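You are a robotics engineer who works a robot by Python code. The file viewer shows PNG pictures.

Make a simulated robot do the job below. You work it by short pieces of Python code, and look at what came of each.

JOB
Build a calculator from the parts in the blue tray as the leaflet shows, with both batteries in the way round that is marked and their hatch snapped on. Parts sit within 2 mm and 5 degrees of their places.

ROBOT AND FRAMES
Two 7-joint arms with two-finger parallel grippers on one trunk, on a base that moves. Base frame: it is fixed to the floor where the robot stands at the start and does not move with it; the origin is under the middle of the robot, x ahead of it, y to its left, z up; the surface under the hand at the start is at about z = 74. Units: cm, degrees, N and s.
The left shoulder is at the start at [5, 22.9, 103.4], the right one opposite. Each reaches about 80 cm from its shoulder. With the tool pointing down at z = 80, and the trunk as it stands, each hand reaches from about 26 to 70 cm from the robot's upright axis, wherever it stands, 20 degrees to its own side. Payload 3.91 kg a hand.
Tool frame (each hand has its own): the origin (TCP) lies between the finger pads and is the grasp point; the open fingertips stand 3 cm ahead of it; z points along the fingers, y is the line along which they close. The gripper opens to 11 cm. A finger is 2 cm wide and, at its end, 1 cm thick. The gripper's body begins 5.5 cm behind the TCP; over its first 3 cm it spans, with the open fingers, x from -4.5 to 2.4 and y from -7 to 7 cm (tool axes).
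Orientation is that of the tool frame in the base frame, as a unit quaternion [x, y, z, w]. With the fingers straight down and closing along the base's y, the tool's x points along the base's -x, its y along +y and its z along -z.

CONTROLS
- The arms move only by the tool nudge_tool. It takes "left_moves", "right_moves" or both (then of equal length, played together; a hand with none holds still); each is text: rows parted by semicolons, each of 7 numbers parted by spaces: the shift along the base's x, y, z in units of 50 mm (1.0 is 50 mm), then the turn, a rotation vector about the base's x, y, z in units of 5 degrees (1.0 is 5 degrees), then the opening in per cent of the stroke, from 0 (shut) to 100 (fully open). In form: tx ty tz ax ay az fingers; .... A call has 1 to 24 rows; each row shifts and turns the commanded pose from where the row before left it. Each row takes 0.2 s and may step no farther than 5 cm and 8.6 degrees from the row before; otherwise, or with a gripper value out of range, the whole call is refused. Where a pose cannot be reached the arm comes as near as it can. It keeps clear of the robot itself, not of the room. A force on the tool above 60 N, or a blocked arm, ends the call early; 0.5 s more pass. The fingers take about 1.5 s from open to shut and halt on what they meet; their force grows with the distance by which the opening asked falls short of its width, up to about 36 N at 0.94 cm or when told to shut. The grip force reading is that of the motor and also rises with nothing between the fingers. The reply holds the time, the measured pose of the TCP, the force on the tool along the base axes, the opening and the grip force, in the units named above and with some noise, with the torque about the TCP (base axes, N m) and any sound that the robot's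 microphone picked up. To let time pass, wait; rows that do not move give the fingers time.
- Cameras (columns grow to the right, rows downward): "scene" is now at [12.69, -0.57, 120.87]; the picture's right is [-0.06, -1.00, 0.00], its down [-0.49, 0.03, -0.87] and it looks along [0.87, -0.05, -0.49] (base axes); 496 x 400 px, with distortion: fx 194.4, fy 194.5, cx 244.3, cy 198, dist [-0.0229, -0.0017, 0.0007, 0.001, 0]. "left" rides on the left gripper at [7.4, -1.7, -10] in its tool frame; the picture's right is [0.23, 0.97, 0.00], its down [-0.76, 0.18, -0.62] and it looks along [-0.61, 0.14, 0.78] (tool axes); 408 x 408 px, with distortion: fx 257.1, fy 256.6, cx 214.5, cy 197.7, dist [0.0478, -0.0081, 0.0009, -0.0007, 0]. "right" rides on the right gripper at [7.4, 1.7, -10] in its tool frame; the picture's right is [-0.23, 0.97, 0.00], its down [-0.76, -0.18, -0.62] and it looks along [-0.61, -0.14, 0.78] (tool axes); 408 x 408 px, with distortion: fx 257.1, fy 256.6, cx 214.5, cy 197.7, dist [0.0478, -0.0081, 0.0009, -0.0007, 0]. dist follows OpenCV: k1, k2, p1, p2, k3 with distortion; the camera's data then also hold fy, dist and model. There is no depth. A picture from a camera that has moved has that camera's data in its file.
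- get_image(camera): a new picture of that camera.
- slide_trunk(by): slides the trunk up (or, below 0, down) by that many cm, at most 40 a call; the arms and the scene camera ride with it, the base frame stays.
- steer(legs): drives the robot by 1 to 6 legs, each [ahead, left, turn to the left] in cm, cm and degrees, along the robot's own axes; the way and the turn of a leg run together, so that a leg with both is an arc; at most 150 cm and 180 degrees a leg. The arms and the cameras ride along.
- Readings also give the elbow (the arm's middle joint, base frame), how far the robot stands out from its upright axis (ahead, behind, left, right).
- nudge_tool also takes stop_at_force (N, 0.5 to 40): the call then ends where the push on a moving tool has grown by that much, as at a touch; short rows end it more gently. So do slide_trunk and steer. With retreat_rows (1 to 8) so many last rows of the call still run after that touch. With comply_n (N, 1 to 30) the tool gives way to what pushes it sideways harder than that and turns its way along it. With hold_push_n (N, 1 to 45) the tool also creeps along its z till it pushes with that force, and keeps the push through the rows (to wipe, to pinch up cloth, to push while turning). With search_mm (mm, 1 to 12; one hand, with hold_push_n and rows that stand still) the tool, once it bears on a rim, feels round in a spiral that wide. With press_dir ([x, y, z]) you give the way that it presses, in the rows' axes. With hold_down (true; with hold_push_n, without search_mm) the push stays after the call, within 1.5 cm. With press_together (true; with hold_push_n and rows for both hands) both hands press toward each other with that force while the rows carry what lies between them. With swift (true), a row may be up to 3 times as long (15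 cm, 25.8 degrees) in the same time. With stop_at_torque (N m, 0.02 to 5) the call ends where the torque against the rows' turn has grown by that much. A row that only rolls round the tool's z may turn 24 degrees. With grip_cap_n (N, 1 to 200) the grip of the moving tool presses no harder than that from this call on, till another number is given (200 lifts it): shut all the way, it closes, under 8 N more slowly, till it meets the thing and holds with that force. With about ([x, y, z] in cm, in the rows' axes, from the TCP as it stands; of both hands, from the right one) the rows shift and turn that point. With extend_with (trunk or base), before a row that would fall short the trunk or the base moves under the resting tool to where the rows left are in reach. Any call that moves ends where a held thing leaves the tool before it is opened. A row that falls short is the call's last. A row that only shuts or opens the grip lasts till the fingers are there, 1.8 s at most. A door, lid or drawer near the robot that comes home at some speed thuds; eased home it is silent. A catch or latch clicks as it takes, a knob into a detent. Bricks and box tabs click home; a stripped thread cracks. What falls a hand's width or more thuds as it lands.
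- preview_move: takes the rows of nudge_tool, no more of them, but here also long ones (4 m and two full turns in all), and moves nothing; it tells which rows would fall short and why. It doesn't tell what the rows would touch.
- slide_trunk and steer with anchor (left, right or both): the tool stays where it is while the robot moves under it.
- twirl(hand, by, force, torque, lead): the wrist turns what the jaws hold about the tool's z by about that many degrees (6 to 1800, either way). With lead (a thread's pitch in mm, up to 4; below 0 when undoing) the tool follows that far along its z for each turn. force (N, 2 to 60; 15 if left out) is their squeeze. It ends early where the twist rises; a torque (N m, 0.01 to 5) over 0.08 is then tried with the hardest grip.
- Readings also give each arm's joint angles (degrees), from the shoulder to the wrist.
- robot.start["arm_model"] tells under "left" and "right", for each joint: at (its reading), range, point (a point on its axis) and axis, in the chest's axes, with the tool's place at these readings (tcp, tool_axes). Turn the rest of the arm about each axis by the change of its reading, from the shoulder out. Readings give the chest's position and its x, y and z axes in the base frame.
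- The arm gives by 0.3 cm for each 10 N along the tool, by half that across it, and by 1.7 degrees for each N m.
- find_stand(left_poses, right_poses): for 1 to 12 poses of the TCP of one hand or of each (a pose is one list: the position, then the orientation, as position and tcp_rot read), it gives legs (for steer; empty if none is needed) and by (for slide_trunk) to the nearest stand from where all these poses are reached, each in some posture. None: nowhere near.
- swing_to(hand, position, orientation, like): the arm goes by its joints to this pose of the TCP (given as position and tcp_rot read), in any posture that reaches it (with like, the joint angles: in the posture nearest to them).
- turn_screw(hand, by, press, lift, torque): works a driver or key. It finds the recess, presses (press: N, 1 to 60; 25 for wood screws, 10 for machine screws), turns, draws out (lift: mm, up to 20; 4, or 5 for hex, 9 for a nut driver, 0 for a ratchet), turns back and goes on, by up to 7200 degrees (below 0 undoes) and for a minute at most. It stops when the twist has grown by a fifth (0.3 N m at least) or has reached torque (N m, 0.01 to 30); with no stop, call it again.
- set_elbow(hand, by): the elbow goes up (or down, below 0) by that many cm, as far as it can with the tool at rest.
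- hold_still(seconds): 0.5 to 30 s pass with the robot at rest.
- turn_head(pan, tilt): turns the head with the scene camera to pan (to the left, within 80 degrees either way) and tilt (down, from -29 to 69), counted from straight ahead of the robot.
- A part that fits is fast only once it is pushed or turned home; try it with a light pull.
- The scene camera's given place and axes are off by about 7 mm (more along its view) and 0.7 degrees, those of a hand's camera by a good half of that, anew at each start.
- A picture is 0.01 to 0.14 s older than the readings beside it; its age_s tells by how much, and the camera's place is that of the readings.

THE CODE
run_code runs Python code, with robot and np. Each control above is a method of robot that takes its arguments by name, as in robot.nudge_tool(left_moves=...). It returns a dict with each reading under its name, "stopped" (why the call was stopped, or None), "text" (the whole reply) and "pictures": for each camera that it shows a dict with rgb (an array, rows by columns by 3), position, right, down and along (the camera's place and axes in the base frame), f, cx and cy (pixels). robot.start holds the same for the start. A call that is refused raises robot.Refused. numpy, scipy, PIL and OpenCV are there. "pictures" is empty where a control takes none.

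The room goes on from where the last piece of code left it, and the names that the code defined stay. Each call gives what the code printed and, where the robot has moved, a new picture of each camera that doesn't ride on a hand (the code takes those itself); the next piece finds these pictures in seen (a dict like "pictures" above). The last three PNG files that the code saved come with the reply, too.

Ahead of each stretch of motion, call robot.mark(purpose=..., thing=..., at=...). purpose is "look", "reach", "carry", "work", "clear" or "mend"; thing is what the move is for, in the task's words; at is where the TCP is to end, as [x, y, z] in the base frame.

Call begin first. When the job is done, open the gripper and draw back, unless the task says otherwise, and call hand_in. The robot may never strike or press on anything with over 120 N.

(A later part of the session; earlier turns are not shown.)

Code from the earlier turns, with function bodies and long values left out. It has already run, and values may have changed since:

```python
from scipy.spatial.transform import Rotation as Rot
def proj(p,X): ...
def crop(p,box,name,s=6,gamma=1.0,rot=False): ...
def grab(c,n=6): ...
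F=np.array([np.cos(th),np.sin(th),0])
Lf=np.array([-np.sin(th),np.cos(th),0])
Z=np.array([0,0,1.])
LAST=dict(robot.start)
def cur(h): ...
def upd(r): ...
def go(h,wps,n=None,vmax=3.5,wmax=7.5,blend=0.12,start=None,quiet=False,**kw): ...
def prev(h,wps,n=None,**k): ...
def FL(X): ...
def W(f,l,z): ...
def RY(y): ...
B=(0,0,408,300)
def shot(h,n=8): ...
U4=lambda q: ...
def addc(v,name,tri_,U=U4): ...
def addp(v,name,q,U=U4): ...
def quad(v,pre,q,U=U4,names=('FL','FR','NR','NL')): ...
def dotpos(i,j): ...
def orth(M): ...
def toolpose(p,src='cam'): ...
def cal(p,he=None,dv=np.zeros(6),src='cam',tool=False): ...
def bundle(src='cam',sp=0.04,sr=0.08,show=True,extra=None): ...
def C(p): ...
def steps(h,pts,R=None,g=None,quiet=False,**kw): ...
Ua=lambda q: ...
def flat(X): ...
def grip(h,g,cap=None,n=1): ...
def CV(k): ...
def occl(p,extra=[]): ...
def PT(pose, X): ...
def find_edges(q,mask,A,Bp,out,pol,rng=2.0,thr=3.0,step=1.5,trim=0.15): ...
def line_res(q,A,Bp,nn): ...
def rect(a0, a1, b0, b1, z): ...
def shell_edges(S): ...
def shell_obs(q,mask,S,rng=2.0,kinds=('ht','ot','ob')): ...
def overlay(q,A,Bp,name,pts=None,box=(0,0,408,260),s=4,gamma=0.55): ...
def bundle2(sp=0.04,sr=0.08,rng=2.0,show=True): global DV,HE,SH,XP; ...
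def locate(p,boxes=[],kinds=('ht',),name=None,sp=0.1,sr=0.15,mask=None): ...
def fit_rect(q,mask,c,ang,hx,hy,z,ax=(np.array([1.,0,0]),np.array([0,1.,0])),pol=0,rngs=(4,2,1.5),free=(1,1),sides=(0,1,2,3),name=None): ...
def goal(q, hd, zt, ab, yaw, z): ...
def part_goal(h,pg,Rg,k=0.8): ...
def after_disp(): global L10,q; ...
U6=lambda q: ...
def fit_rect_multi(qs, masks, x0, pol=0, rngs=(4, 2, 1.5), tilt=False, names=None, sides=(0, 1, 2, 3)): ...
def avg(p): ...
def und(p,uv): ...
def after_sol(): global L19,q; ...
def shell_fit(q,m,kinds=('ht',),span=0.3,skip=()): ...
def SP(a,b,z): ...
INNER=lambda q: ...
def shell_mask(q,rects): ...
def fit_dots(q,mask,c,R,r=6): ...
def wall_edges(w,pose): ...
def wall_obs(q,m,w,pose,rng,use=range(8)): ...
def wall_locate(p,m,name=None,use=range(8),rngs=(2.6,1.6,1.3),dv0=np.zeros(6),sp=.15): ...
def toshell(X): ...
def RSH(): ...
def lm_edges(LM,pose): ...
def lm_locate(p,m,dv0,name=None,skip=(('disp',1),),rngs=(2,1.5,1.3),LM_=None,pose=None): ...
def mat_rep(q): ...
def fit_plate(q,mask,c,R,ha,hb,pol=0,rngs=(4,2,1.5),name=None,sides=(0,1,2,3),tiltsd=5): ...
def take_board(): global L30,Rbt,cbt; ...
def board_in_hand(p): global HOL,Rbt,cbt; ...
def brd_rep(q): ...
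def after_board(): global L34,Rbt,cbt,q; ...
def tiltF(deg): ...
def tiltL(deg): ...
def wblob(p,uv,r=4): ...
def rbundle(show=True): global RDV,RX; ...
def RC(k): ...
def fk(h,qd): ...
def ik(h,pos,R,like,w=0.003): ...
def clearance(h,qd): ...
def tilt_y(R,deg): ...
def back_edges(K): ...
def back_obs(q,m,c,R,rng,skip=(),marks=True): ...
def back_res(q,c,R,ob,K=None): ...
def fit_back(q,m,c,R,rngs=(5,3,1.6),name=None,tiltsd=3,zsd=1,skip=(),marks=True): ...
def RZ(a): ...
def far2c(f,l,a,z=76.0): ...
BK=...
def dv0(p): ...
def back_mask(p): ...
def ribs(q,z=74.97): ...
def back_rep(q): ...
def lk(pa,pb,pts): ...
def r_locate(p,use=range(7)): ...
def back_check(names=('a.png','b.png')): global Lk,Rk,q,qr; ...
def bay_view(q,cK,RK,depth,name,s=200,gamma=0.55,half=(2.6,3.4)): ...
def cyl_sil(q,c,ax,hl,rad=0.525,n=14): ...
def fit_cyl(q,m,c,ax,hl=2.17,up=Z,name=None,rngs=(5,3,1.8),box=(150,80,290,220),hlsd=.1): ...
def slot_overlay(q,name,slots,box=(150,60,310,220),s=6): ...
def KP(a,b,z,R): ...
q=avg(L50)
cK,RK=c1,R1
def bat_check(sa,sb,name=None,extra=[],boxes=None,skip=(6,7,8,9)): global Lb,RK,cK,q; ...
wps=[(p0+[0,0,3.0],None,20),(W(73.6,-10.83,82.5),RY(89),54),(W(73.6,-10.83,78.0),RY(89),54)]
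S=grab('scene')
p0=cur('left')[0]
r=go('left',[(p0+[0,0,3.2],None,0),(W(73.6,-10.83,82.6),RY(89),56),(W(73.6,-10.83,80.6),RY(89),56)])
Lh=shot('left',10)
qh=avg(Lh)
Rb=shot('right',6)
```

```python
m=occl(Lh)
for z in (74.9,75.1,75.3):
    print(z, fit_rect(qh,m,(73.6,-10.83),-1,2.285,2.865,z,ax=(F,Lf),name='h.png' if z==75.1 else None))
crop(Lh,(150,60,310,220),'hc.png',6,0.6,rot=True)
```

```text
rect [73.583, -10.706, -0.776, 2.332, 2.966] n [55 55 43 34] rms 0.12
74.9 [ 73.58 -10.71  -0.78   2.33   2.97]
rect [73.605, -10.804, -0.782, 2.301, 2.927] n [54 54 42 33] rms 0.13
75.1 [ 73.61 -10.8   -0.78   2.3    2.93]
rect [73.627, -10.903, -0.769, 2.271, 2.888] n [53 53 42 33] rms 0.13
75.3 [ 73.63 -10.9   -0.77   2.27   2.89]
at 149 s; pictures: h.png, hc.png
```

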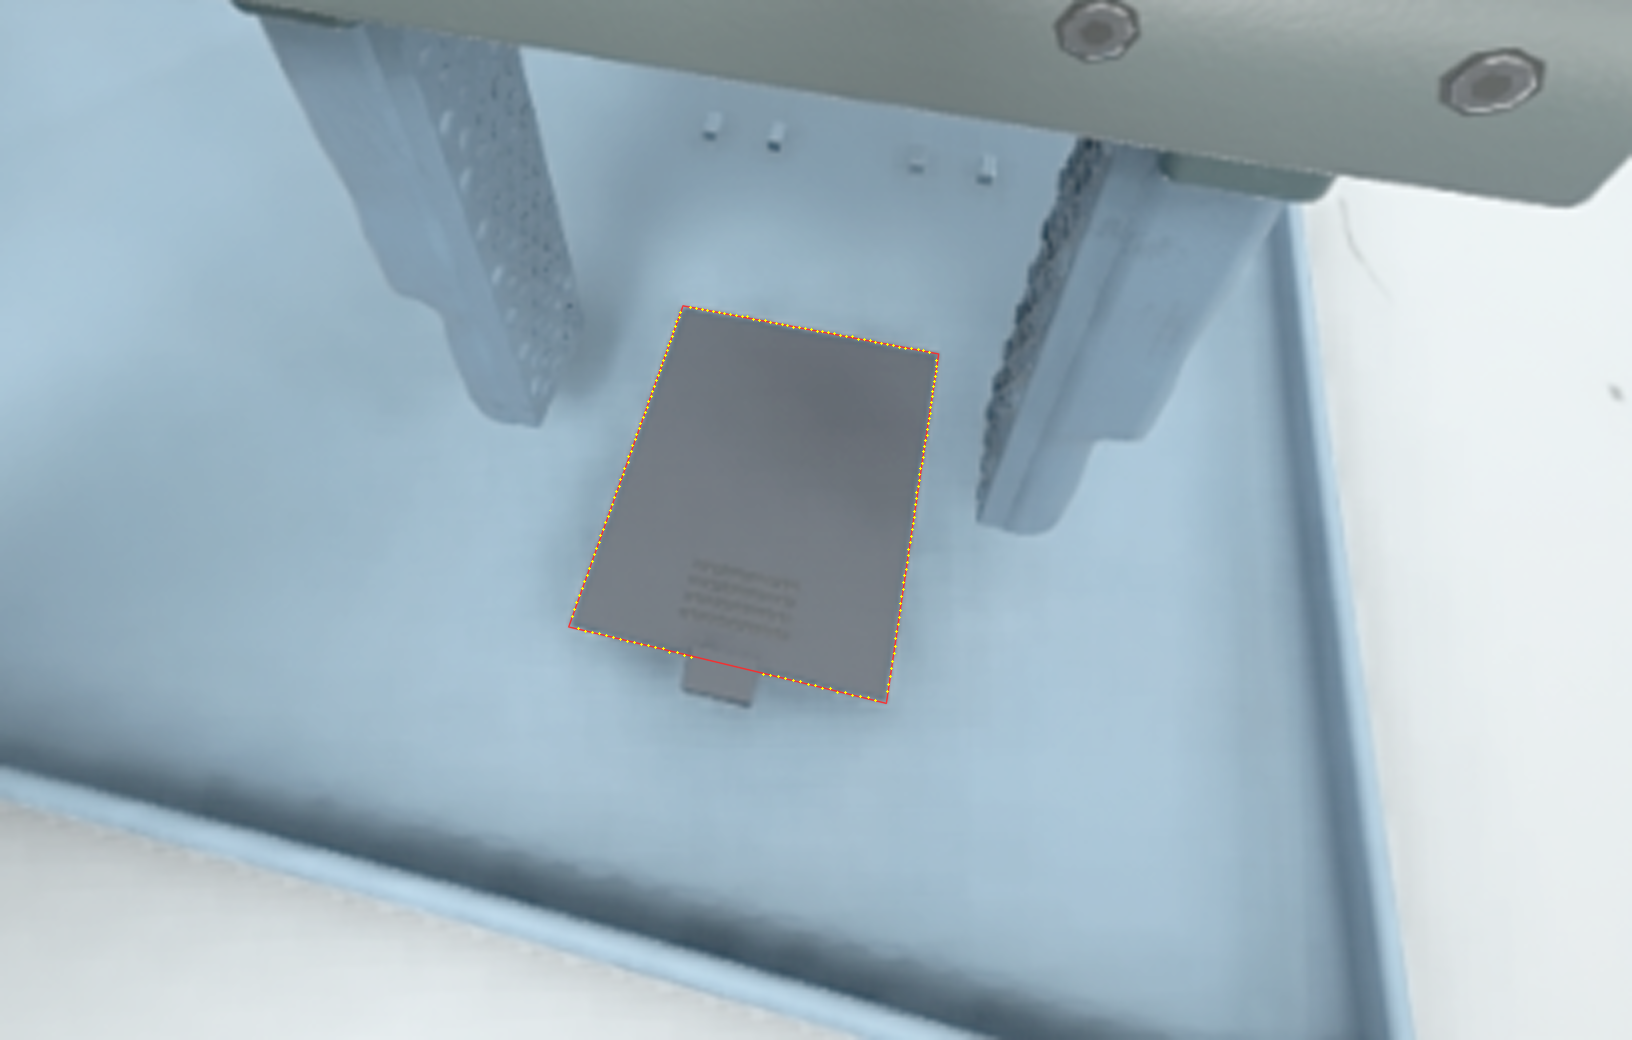

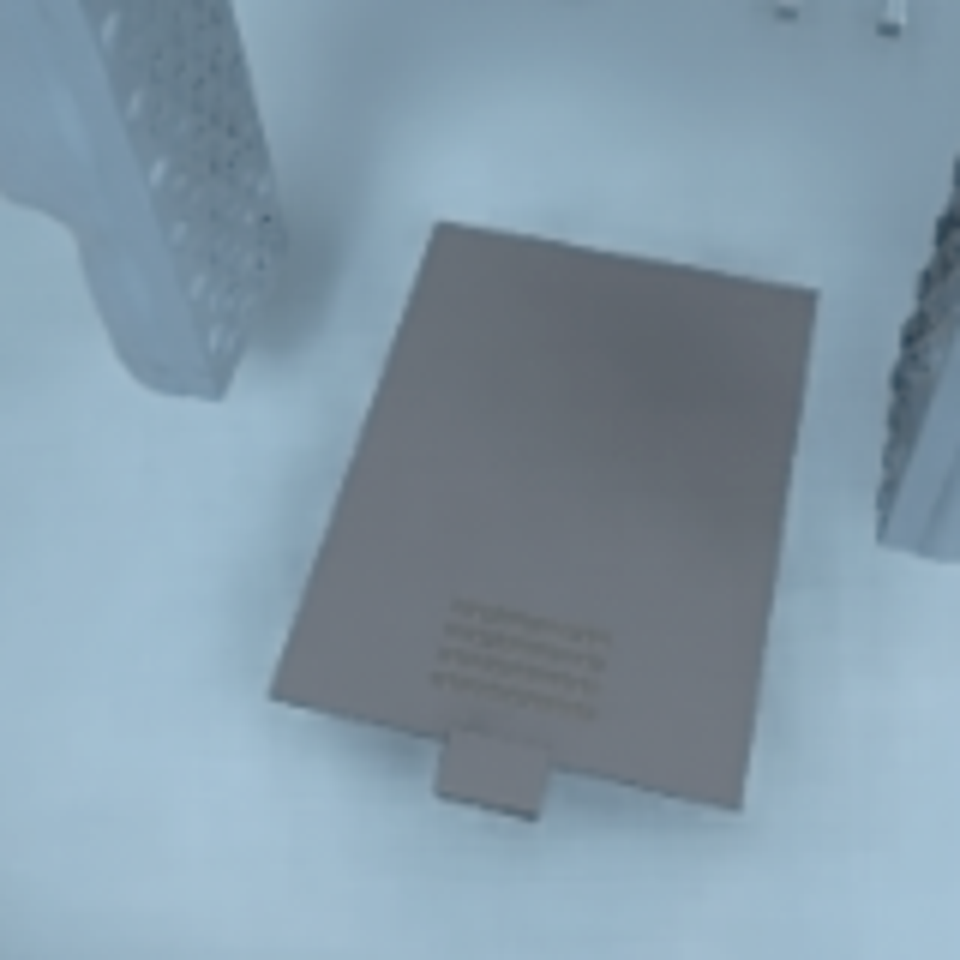

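```python
cands=[]
for k,v in list(globals().items()):
    if isinstance(v,dict) and 'rgb' in v and 'h' in v and 'tcp' in v:
        try:
            qq=v if 't' in v else cal(v)
            uv=proj(qq,[W(73.6+a*2.3,-10.8+b*2.9,75.1) for a in(1,-1) for b in(1,-1)])
            if ((uv>3)&(uv<405)).all(): print(k,v['h'],'t' in v,FL(qq['position'])[0],uv.mean(0)); cands.append(k)
        except Exception as e: print(k,e)
```

```text
R0 right False [ 40.12 -32.24 101.89] [303.48 268.97]
L2 left False [55.75 20.34 93.84] [157.22 306.24]
L3 left False [60.7  34.54 91.16] [166.51 359.26]
L4 left False [61.13 34.21 87.6 ] [163.68 386.28]
L5 left False [61.27 34.25 87.79] [162.54 384.75]
L22 left False [69.98 32.49 90.75] [174.88 353.38]
L23 left False [70.25 32.48 88.67] [173.22 370.07]
L24 left False [70.24 32.47 88.67] [173.36 370.16]
L25 left False [55.6  15.54 89.36] [318.82 320.72]
q25 left True [55.59 15.75 89.5 ] [316.54 320.65]
L26 left False [55.65 15.64 88.26] [323.66 330.76]
L27 left False [55.65 15.65 88.25] [323.67 330.92]
q27 left True [55.74 15.73 88.15] [321.7  332.22]
L28 left False [55.21 32.43 89.38] [272.49 375.83]
L29 left False [54.99 32.7  88.12] [274.75 383.86]
L30 left False [54.97 32.6  88.27] [272.76 382.77]
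L31 left False [55.76 15.62 89.63] [326.41 330.08]
L32 left False [55.94 15.44 88.92] [328.73 336.31]
L33 left False [55.82 15.64 88.88] [328.66 337.78]
L34 left False [55.83 15.65 88.88] [328.57 337.7 ]
L35 left False [58.29 35.96 89.83] [249.05 245.05]
R3 right False [ 63.53 -15.86  94.82] [109.35 119.49]
R4 right False [ 60.47 -15.78  90.24] [ 74.88 177.66]
L36 left False [58.19 35.89 89.93] [249.56 244.78]
R5 right False [ 64.21 -13.84  89.76] [ 95.27 131.02]
R6 right False [ 46.03 -25.49  91.94] [ 91.31 200.55]
L37 left False [58.15 24.93 89.86] [272.12 227.06]
L38 left False [67.91 -0.08 90.89] [299.22 170.76]
L39 left False [67.9  -0.11 90.91] [298.   170.52]
L40 left False [68.18  0.03 88.24] [303.41 194.27]
qq left True [68.17  0.02 88.23] [303.9  195.24]
L41 left False [68.1   0.13 92.21] [289.58 164.02]
R7 right False [ 46.03 -25.54  91.93] [ 91.65 200.84]
L42 left False [63.97 15.13 90.22] [249.48 299.65]
R8 right False [ 46.03 -25.54  91.93] [ 91.65 200.81]
q37 left True [58.19 25.06 89.71] [270.95 228.07]
q34 left True [55.91 15.69 88.73] [327.6 339.3]
q42 left True [63.98 15.12 90.08] [248.16 300.71]
q_ left True [63.98 15.12 90.07] [248.09 300.85]
L43 left False [64.81 16.29 89.71] [239.24 308.5 ]
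R9 right False [ 46.03 -25.53  91.94] [ 91.6  200.71]
qr6 right True [ 46.11 -25.44  91.96] [ 91.9  199.92]
qr right True [ 46.06 -25.42  91.91] [ 91.9  200.15]
Lk left False [64.64 16.01 89.28] [240.02 312.73]
Rk right False [ 46.03 -25.54  91.93] [ 91.64 200.84]
Ra right False [ 46.03 -25.54  91.95] [ 91.69 200.65]
Rb right False [ 46.03 -25.54  91.94] [ 91.69 200.71]
L44 left False [65.04 11.75 91.94] [247.62 268.5 ]
q44 left True [65.01 11.79 91.88] [247.49 269.34]
L45 left False [69.45  4.75 89.61] [226.51 235.49]
L46 left False [69.76  4.64 87.97] [223.85 249.76]
L47 left False [66.33 15.92 91.02] [274.15 335.  ]
L48 left False [64.94 12.66 92.16] [245.98 273.05]
L49 left False [74.25  4.59 89.19] [164.83 229.86]
L50 left False [74.05  4.55 87.92] [164.44 241.45]
L51 left False [74.    4.73 87.85] [164.56 243.96]
Lh left False [ 75.26 -18.11  90.14] [215.31 134.52]
qh left True [ 75.26 -18.17  90.06] [215.23 135.28]
at 149 s; pictures: none, as the robot has not moved
```

```python
def try_fit(p,z,name=None):
    qq=avg(p)
    try: return fit_rect(qq,occl(p),(73.6,-10.83),-0.8,2.29,2.9,z,ax=(F,Lf),rngs=(5,3,1.5),name=name)
    except Exception as e: print('x',e)
for k in ('L38','L39','L40','L41','R3','R4','R5','Lh'):
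    print(k)
    for z in (75.0,75.2): try_fit(globals()[k],z,name=k+'.png' if (k in('L39','R3') and z==75.2) else None)
```

```text
L38
rect [73.704, -10.969, -0.933, 2.319, 2.899] n [50  1 43  0] rms 0.24
rect [73.632, -10.866, -0.94, 2.288, 2.9] n [50  2 42  0] rms 0.24
L39
rect [73.586, -10.915, -0.895, 2.305, 2.909] n [54 14 42 16] rms 0.23
rect [73.515, -10.777, -0.907, 2.276, 2.872] n [53 14 41 16] rms 0.19
L40
rect [73.696, -10.981, -0.808, 2.29, 2.918] n [54  0 42 17] rms 0.23
rect [73.579, -10.813, -0.803, 2.29, 2.873] n [53  0 42 16] rms 0.22
L41
rect [73.758, -11.082, -0.801, 2.371, 2.931] n [54 15 44 27] rms 0.32
rect [73.692, -10.956, -0.777, 2.344, 2.901] n [54 14 43 27] rms 0.34
R3
rect [73.808, -10.697, -0.806, 2.31, 2.93] n [53 54 38 33] rms 0.26
rect [73.701, -10.749, -0.778, 2.29, 2.901] n [53 31 38 32] rms 0.25
R4
rect [73.581, -10.941, -1.129, 2.304, 2.913] n [54 53 40 31] rms 0.20
rect [73.408, -11.006, -1.124, 2.273, 2.875] n [53 52 40 31] rms 0.20
R5
rect [73.715, -10.717, -0.807, 2.33, 2.934] n [54 54 43 35] rms 0.23
rect [73.585, -10.759, -0.815, 2.298, 2.895] n [53 53 42 34] rms 0.20
Lh
rect [73.594, -10.755, -0.78, 2.317, 2.947] n [54 54 43 34] rms 0.12
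rect [73.616, -10.854, -0.779, 2.286, 2.908] n [54 54 42 33] rms 0.13
at 149 s; pictures: L39.png, R3.png
```

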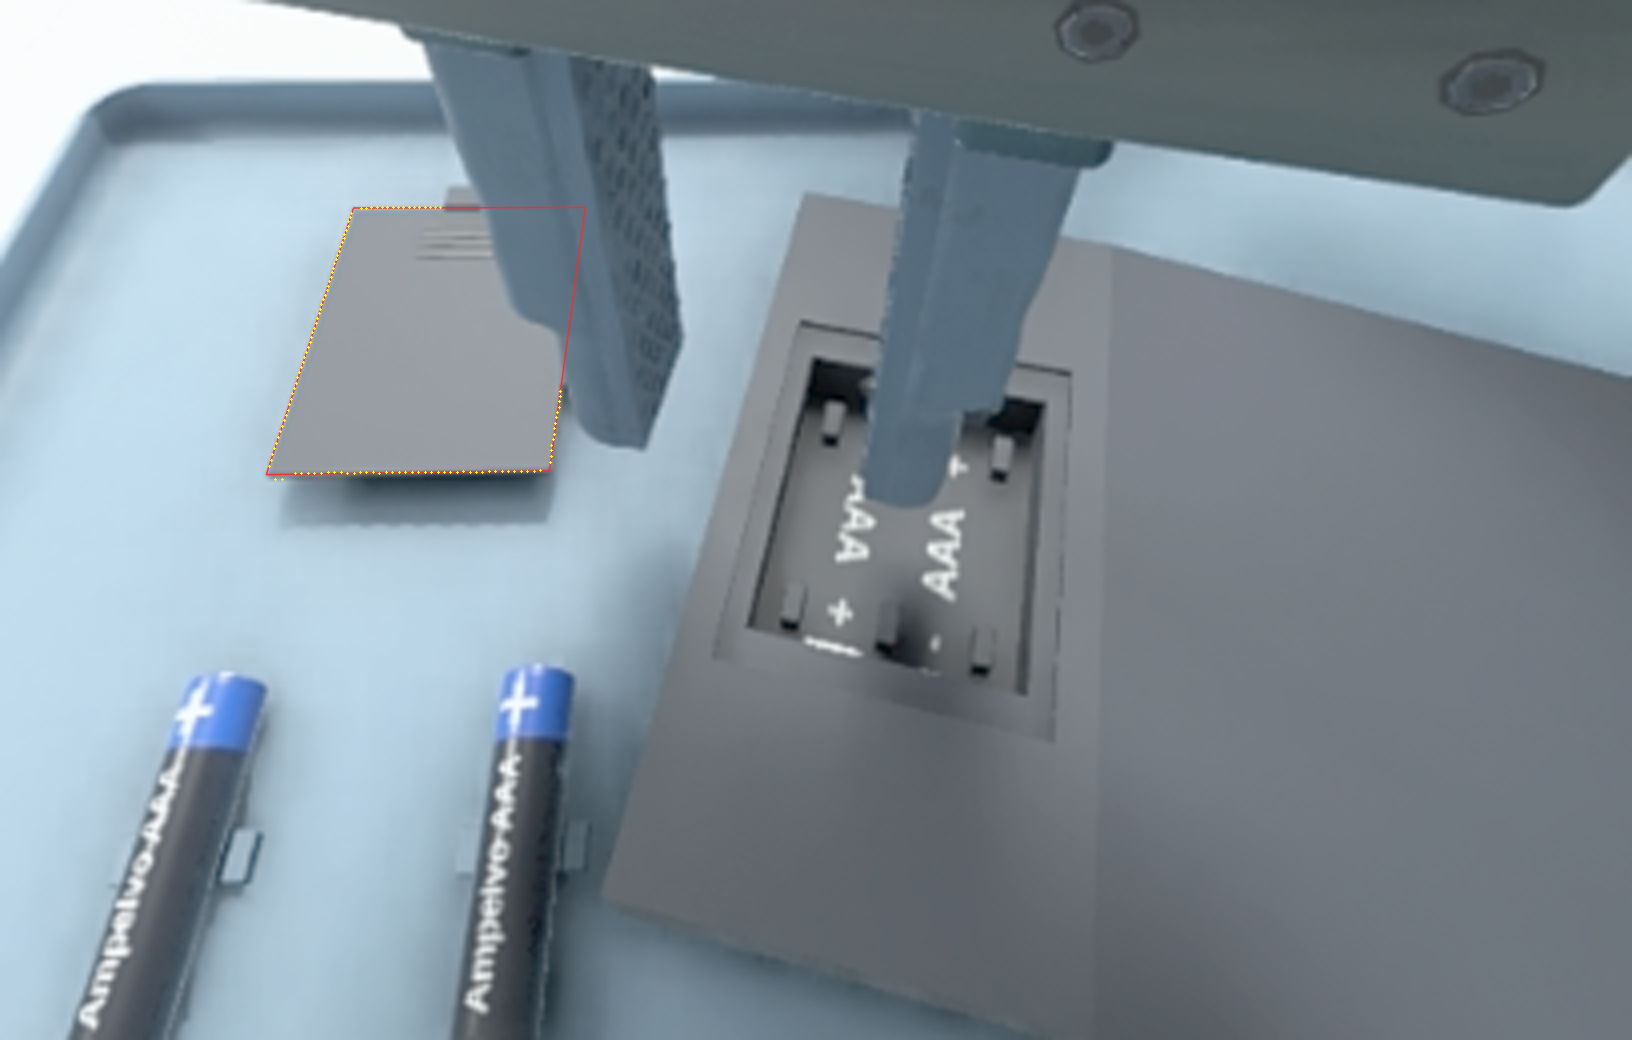

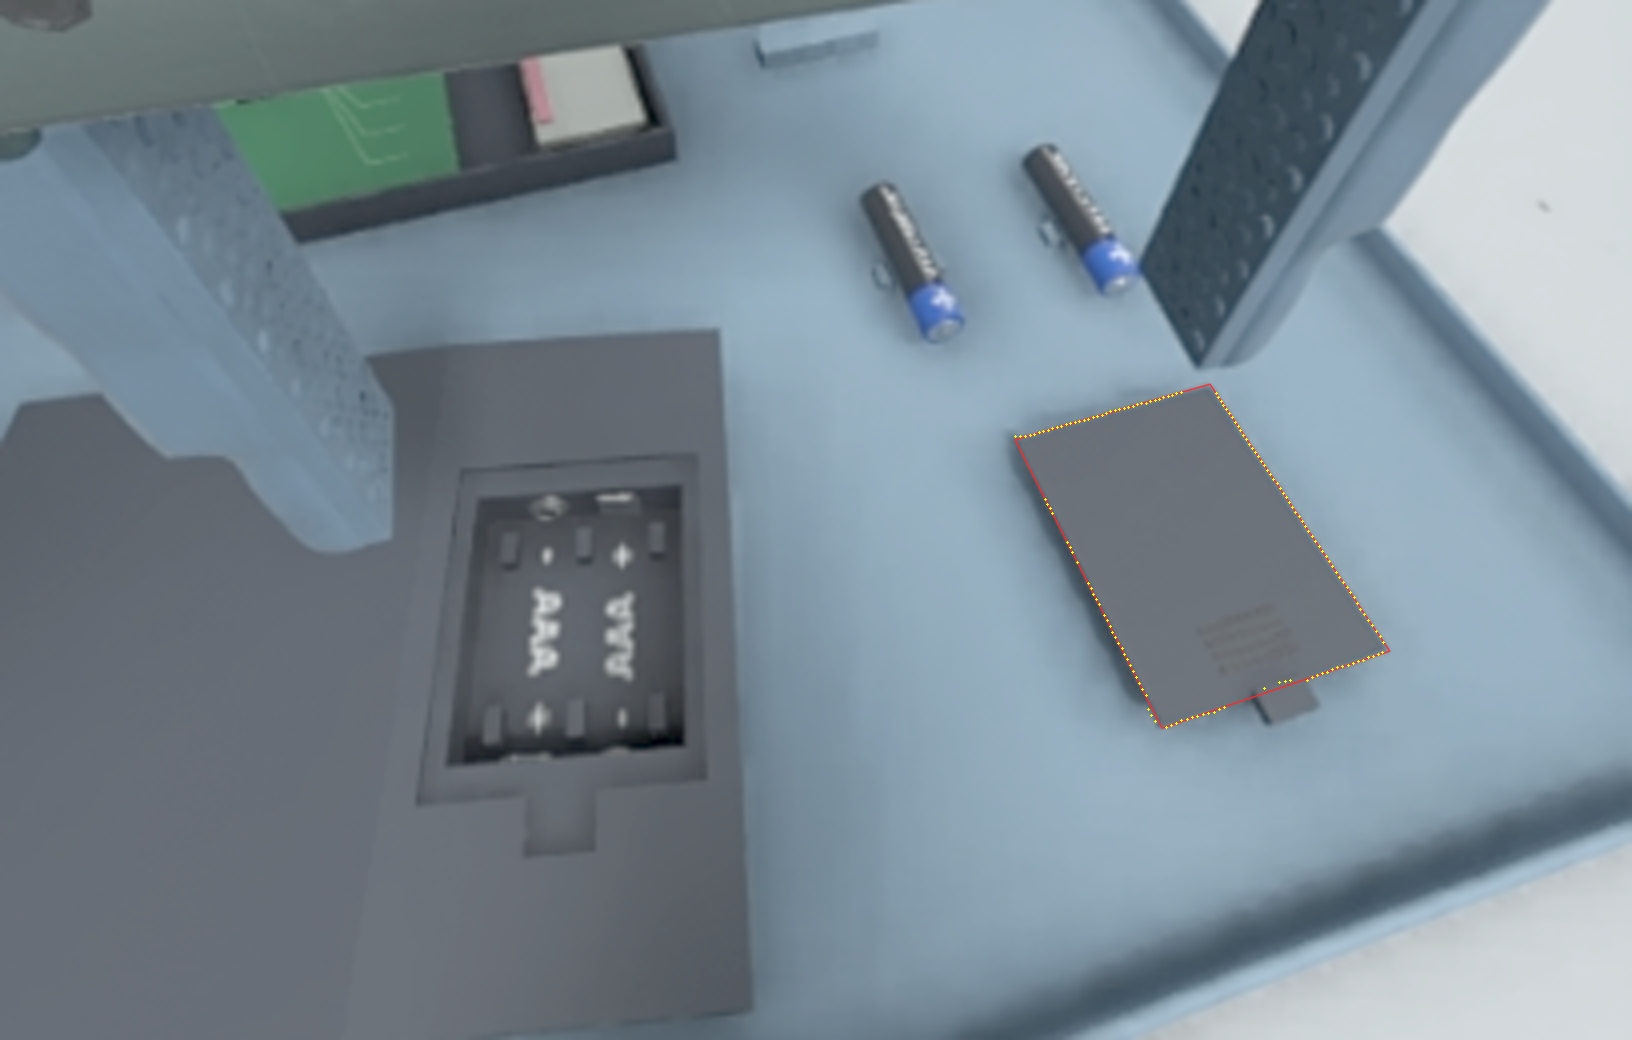

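```python
HA,HB=2.285,2.905
cH=W(73.616,-10.854,75.2); RH=Rot.from_matrix(np.array([F,Lf,Z]).T)*RZ(-0.78)
Rg=RY(89.22)
tgt=W(73.616,-10.84,75.2)-Rg.apply([0,0,2.85])
p0,R0c=cur('left')
dR=Rg*Rot.from_matrix(qh['Rt']).inv(); print(np.degrees(dR.as_rotvec()), tgt-qh['t'])
r=go('left',[(p0+tgt-qh['t'],Rg,48)],n=4)
Lh=shot('left',10); qt=cal(Lh,tool=True); qh=avg(Lh)
cht,Rht=fit_plate(qt,occl(Lh),qh['Rt'].T@(cH-qh['t']),Rot.from_matrix(qh['Rt'].T)*RH,HA,HB,name='h.png')
print(cht,Rht.as_matrix().round(3).tolist())
```

```text
[-0.38 -0.25  0.1 ] [ 0.01 -0.11 -1.85]
left FLz [ 73.67 -10.97  78.2 ] yaw 89.12 z [0.003, -0.007, -1.0] F [-0.1  0.4  0.3] T [ 0.01 -0.02  0.02] w 5.18 gf 0.1 q [77.0, -15.1, -76.7, 40.9, 69.3, -90.7, 142.8]
t 150.3 chest [18.65, -9.12, 103.4] stopped None ["left joints allow a turn about the tool's z of: [310.0, -30.0]"]
plate n [ 7  3  8 16] rms 0.75
[0.24 0.04 2.52] [[0.361, -0.933, 0.002], [-0.929, -0.359, 0.086], [-0.08, -0.033, -0.996]]
at 150 s; pictures: scene, h.png
```

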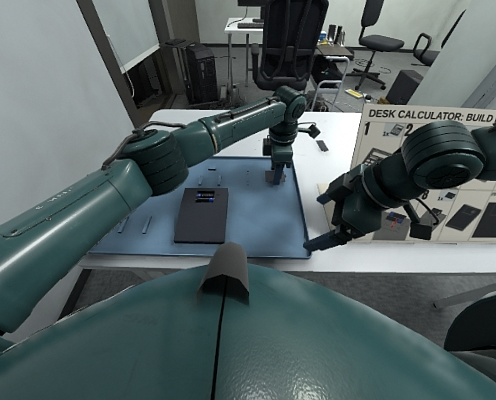

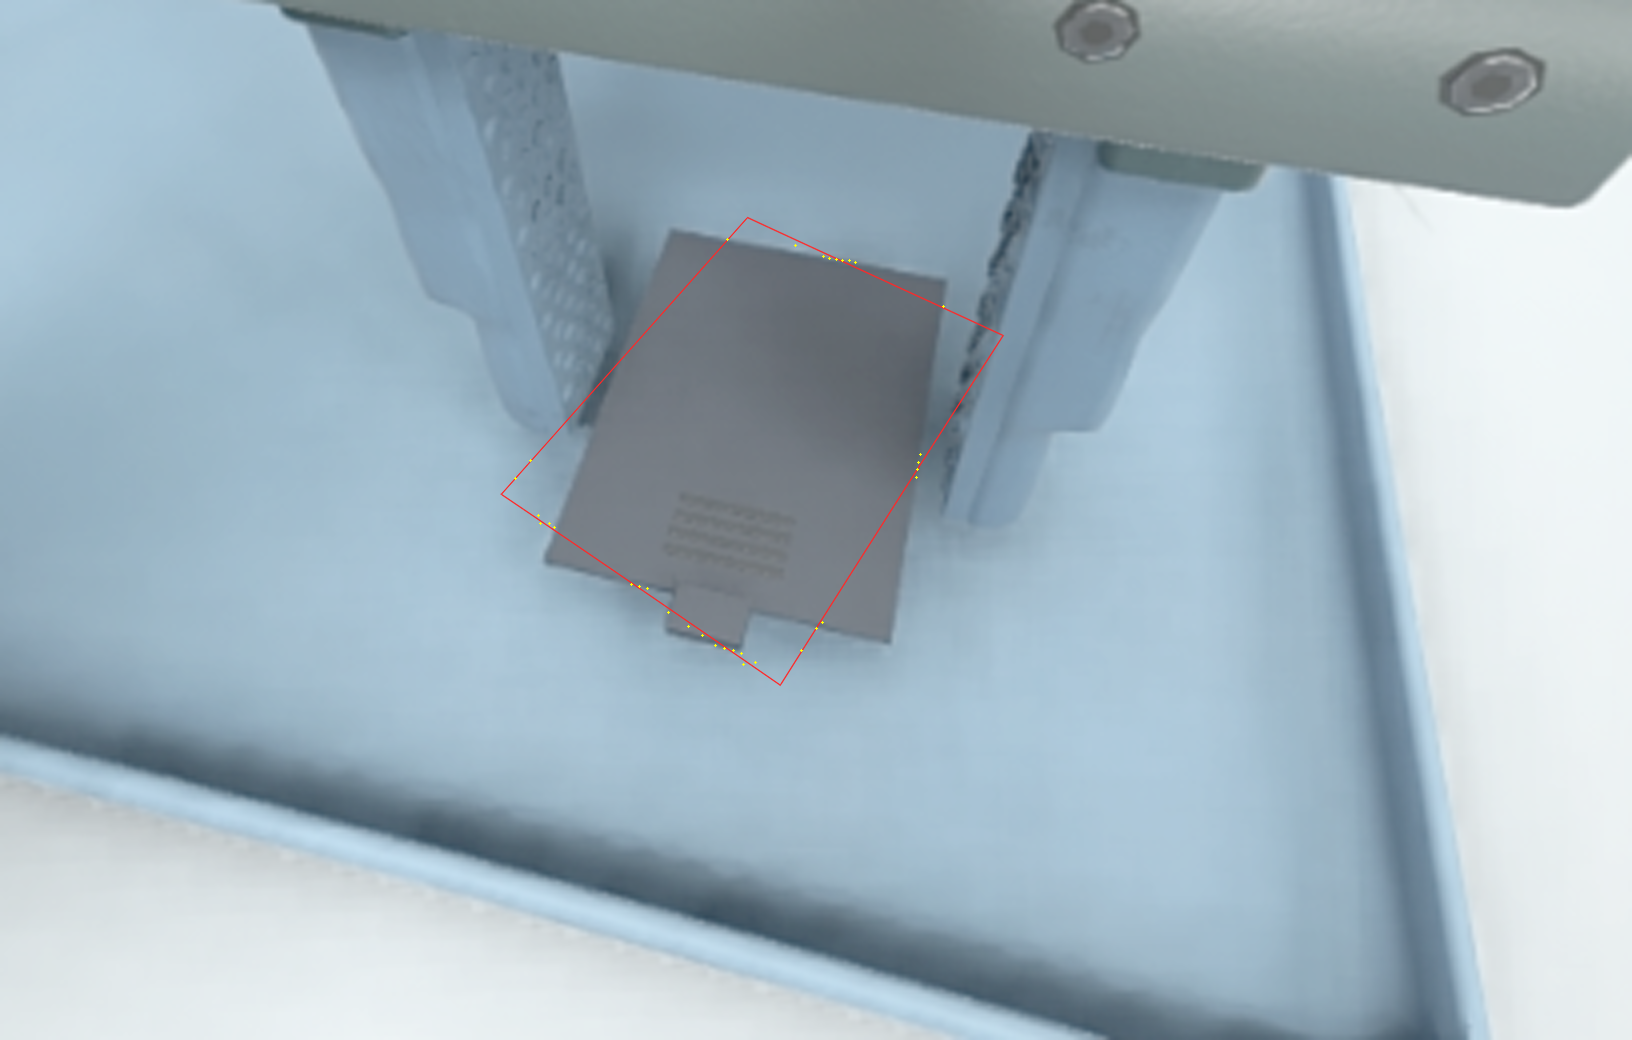

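```python
RH=Rot.from_matrix(np.array([F,Lf,Z]).T)*Rot.from_euler('z',-0.78,degrees=True)
cht,Rht=fit_plate(qt,occl(Lh),qh['Rt'].T@(cH-qh['t']),Rot.from_matrix(qh['Rt'].T)*RH,HA,HB,name='h.png',tiltsd=0.5)
print(cht,Rht.as_matrix().round(3).tolist())
```

```text
plate n [54 31 42 34] rms 0.15
[0.01 0.04 2.78] [[-0.002, -1.0, 0.005], [-1.0, 0.001, -0.003], [0.003, -0.005, -1.0]]
at 150 s; pictures: h.png
```

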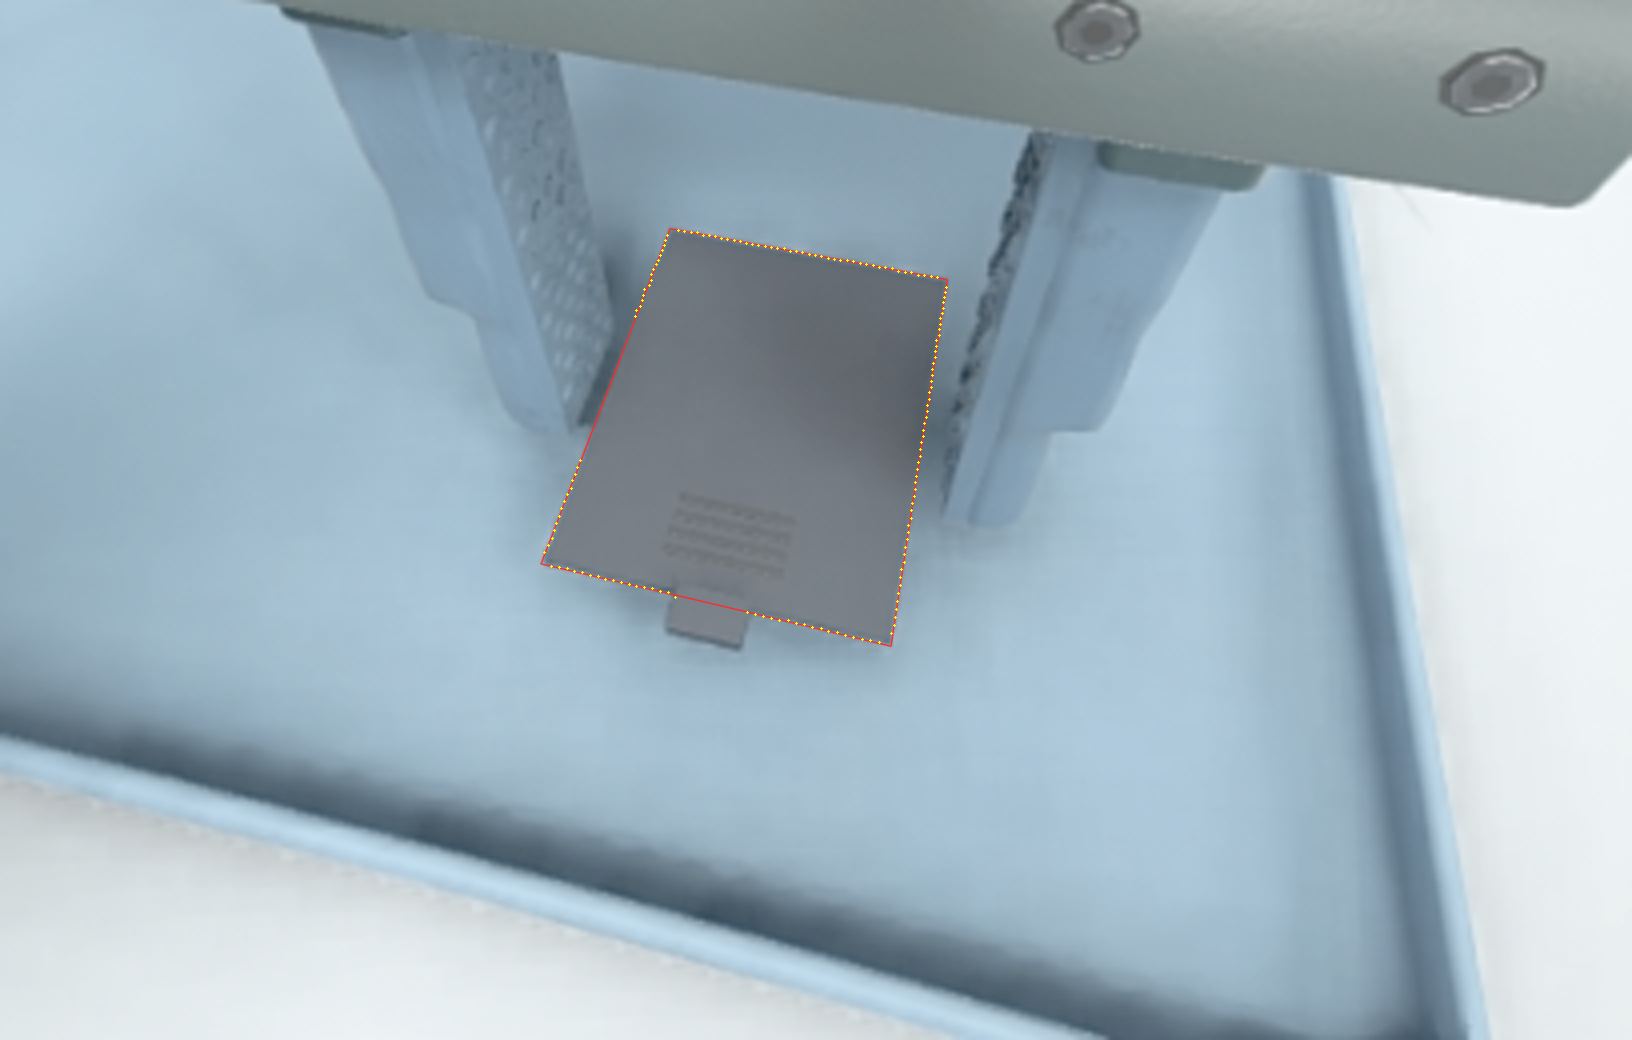

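```python
r=grip('left',0,10)
Lh=shot('left',10); qt=cal(Lh,tool=True); qh=avg(Lh)
cht,Rht=fit_plate(qt,occl(Lh),cht,Rht,HA,HB,name='h.png',tiltsd=0.5)
print(cht,Rht.as_matrix().round(3).tolist())
crop(Lh,(150,60,310,220),'hc.png',6,0.6,rot=True)
```

```text
left FLz [ 73.67 -10.97  78.22] yaw 89.12 z [0.003, -0.007, -1.0] F [0.6 0.6 0.3] T [0.01 0.02 0.02] w 4.54 gf 8.4 q [77.0, -15.1, -76.7, 40.9, 69.3, -90.7, 142.8]
t 151.3 chest [18.65, -9.13, 103.4] stopped None ['left_mean force: [-0.14, 0.04, 0.06]', 'right_mean force: [0.03, 0.12, -0.02]', "left joints allow a turn about the tool's z of: [310.0, -30.0]"]
plate n [14 23 41 34] rms 0.13
[-0.01  0.    2.82] [[-0.001, -1.0, 0.005], [-1.0, 0.001, -0.003], [0.003, -0.005, -1.0]]
at 151 s; pictures: scene, h.png, hc.png
```

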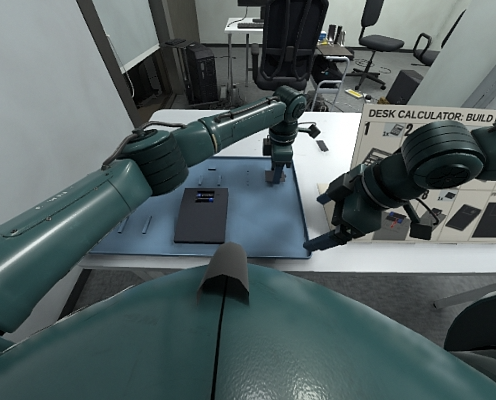

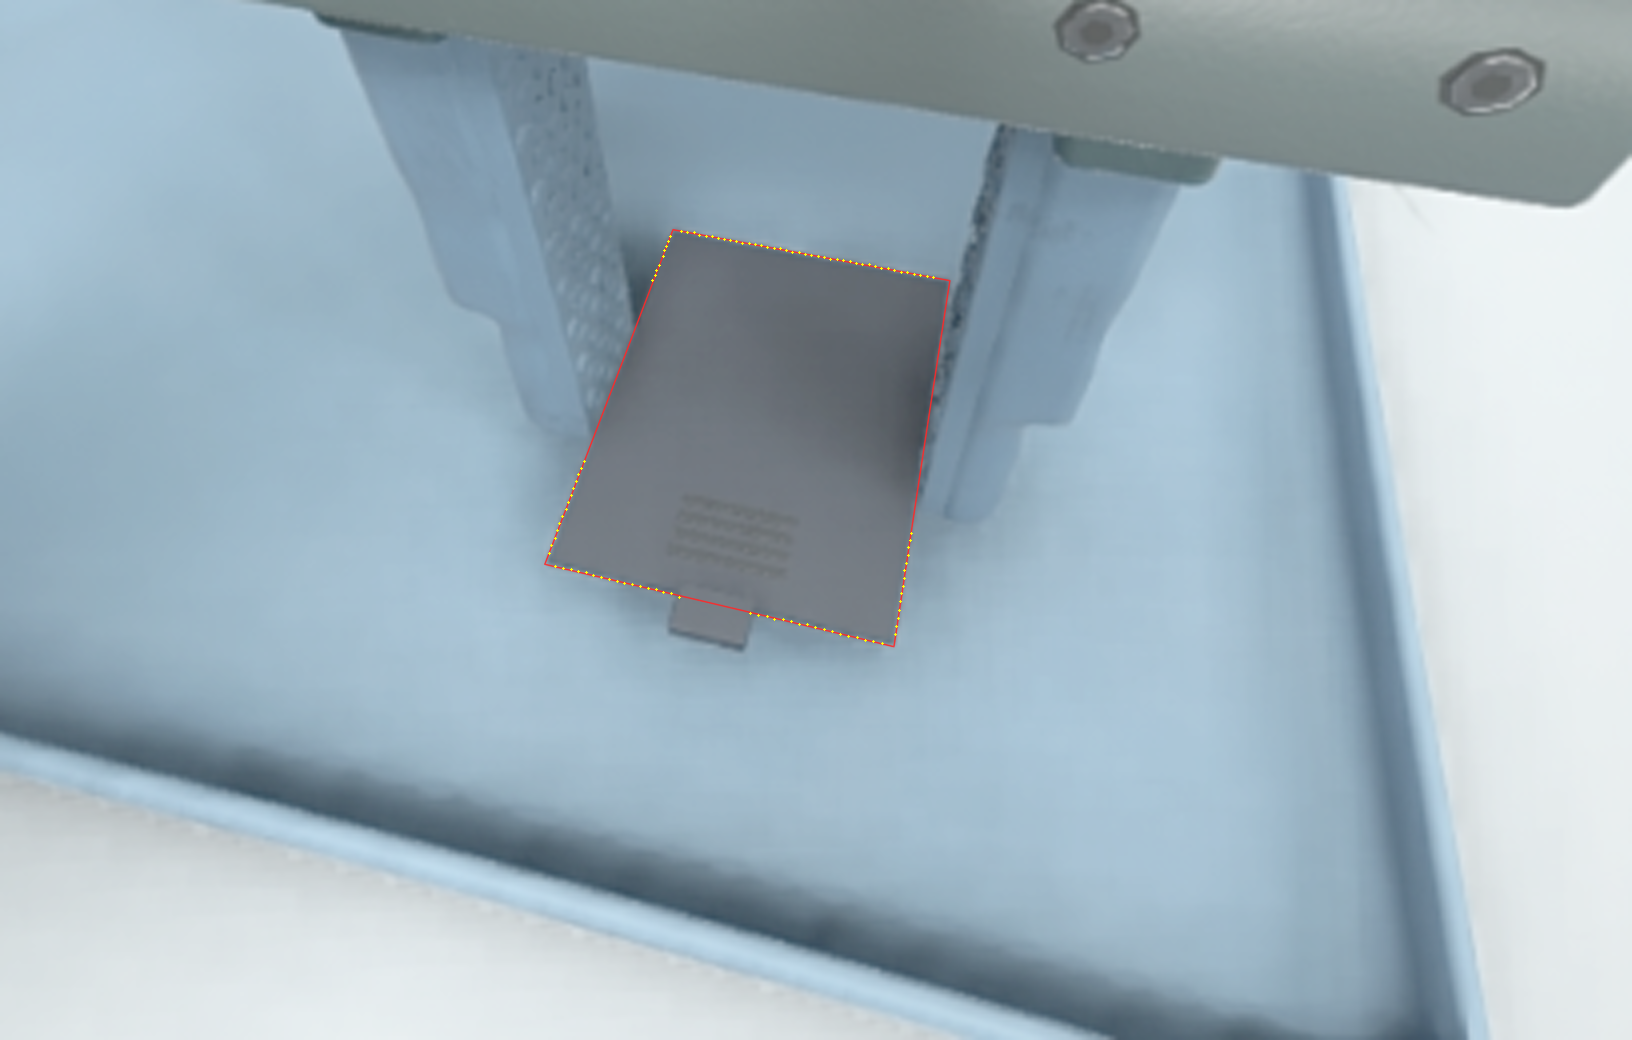

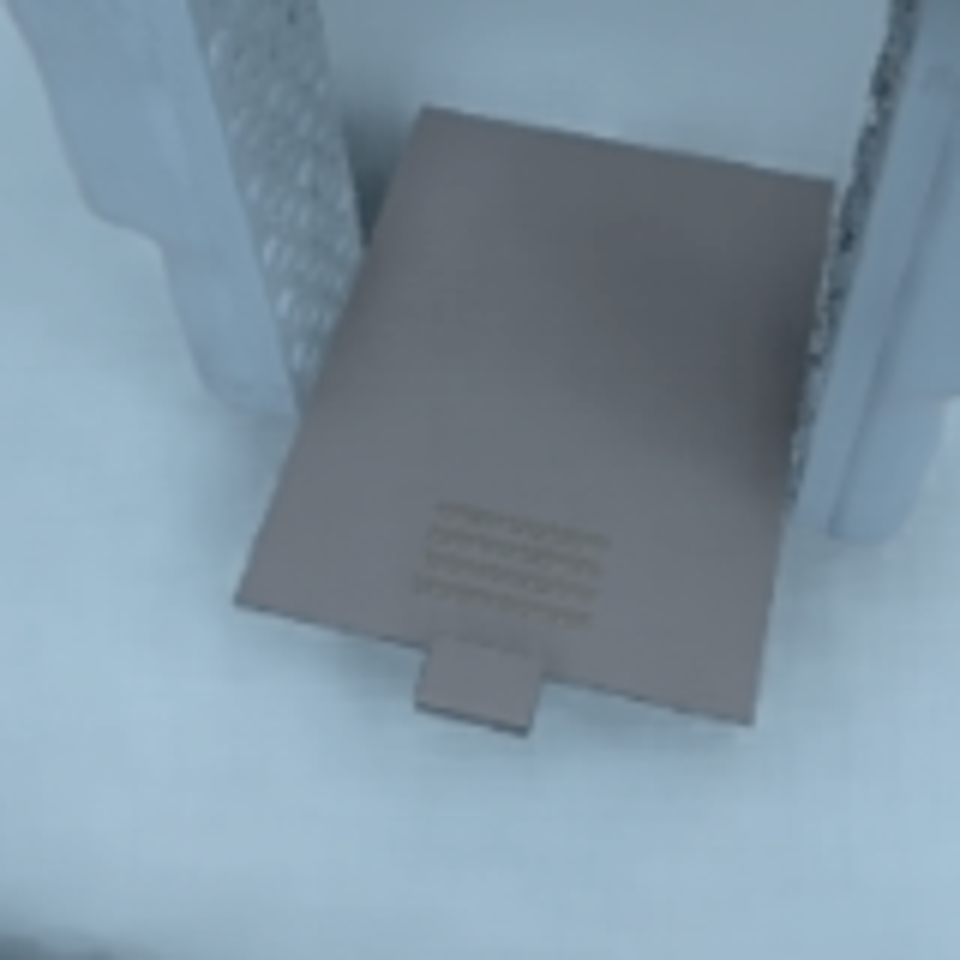

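```python
cht0,Rht0=cht.copy(),Rht
Rp=RK*Rht.inv()
tg=cK+RK.apply([BK['ma'],0,0])-Rp.apply(cht)
print(FL(tg),Rp.apply([0,0,1]))
robot.mark(purpose='carry',thing='battery hatch',at=list(tg+[0,0,0.3]))
p0=cur('left')[0]
r=go('left',[(p0+[0,0,4.2],None,None),(tg+[0,0,3.2],Rp,None),(tg+[0,0,1.7],Rp,None)],n=15)
HBOX=[((-2.95,2.95),(-2.32,2.32),(2.75,3.05)),((2.8,3.65),(-0.55,0.55),(2.7,3.05))]
Lh=shot('left',12); qt=cal(Lh,tool=True); q=avg(Lh)
cK,RK=fit_back(q,occl(Lh,HBOX),cK,RK,tiltsd=.1,zsd=.1,rngs=(5,3,1.5),skip=(6,7,8,9,10,11,12,13),marks=False,name='f.png')
print(FL(cK), RK.inv().apply(q['t']+q['Rt']@cht-cK)-[BK['ma'],0,0], np.degrees((RK.inv()*Rot.from_matrix(q['Rt'])*Rht).as_rotvec()))
crop(Lh,(150,60,310,220),'hc.png',6,0.6,rot=True)
Rb=shot('right',6); crop(Rb,(190,160,345,260),'r.png',6,0.6,rot=True)
```

```text
[[64.    8.83 79.84]] [ 0.   -0.01 -1.  ]
left FLz [64.01  8.96 81.61] yaw 89.53 z [0.004, -0.005, -1.0] F [-0.3 -0.1 -0.1] T [-0.04 -0.01  0.  ] w 4.54 gf 8.8 q [72.2, 30.3, -73.5, 104.2, 76.7, -100.3, 159.4]
t 154.6 chest [18.65, -9.13, 103.38] stopped None ["left joints allow a turn about the tool's z of: [330.0, -10.0]"]
back [(0, 51, -0.0), (1, 75, -0.0), (2, 48, -0.0), (3, 21, 0.0)] marks [] rms 0.12
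[[59.33  8.79 76.98]] [-0.02  0.19  1.77] [ 0.09 -0.03 -0.43]
at 155 s; pictures: scene, f.png, hc.png, r.png
```

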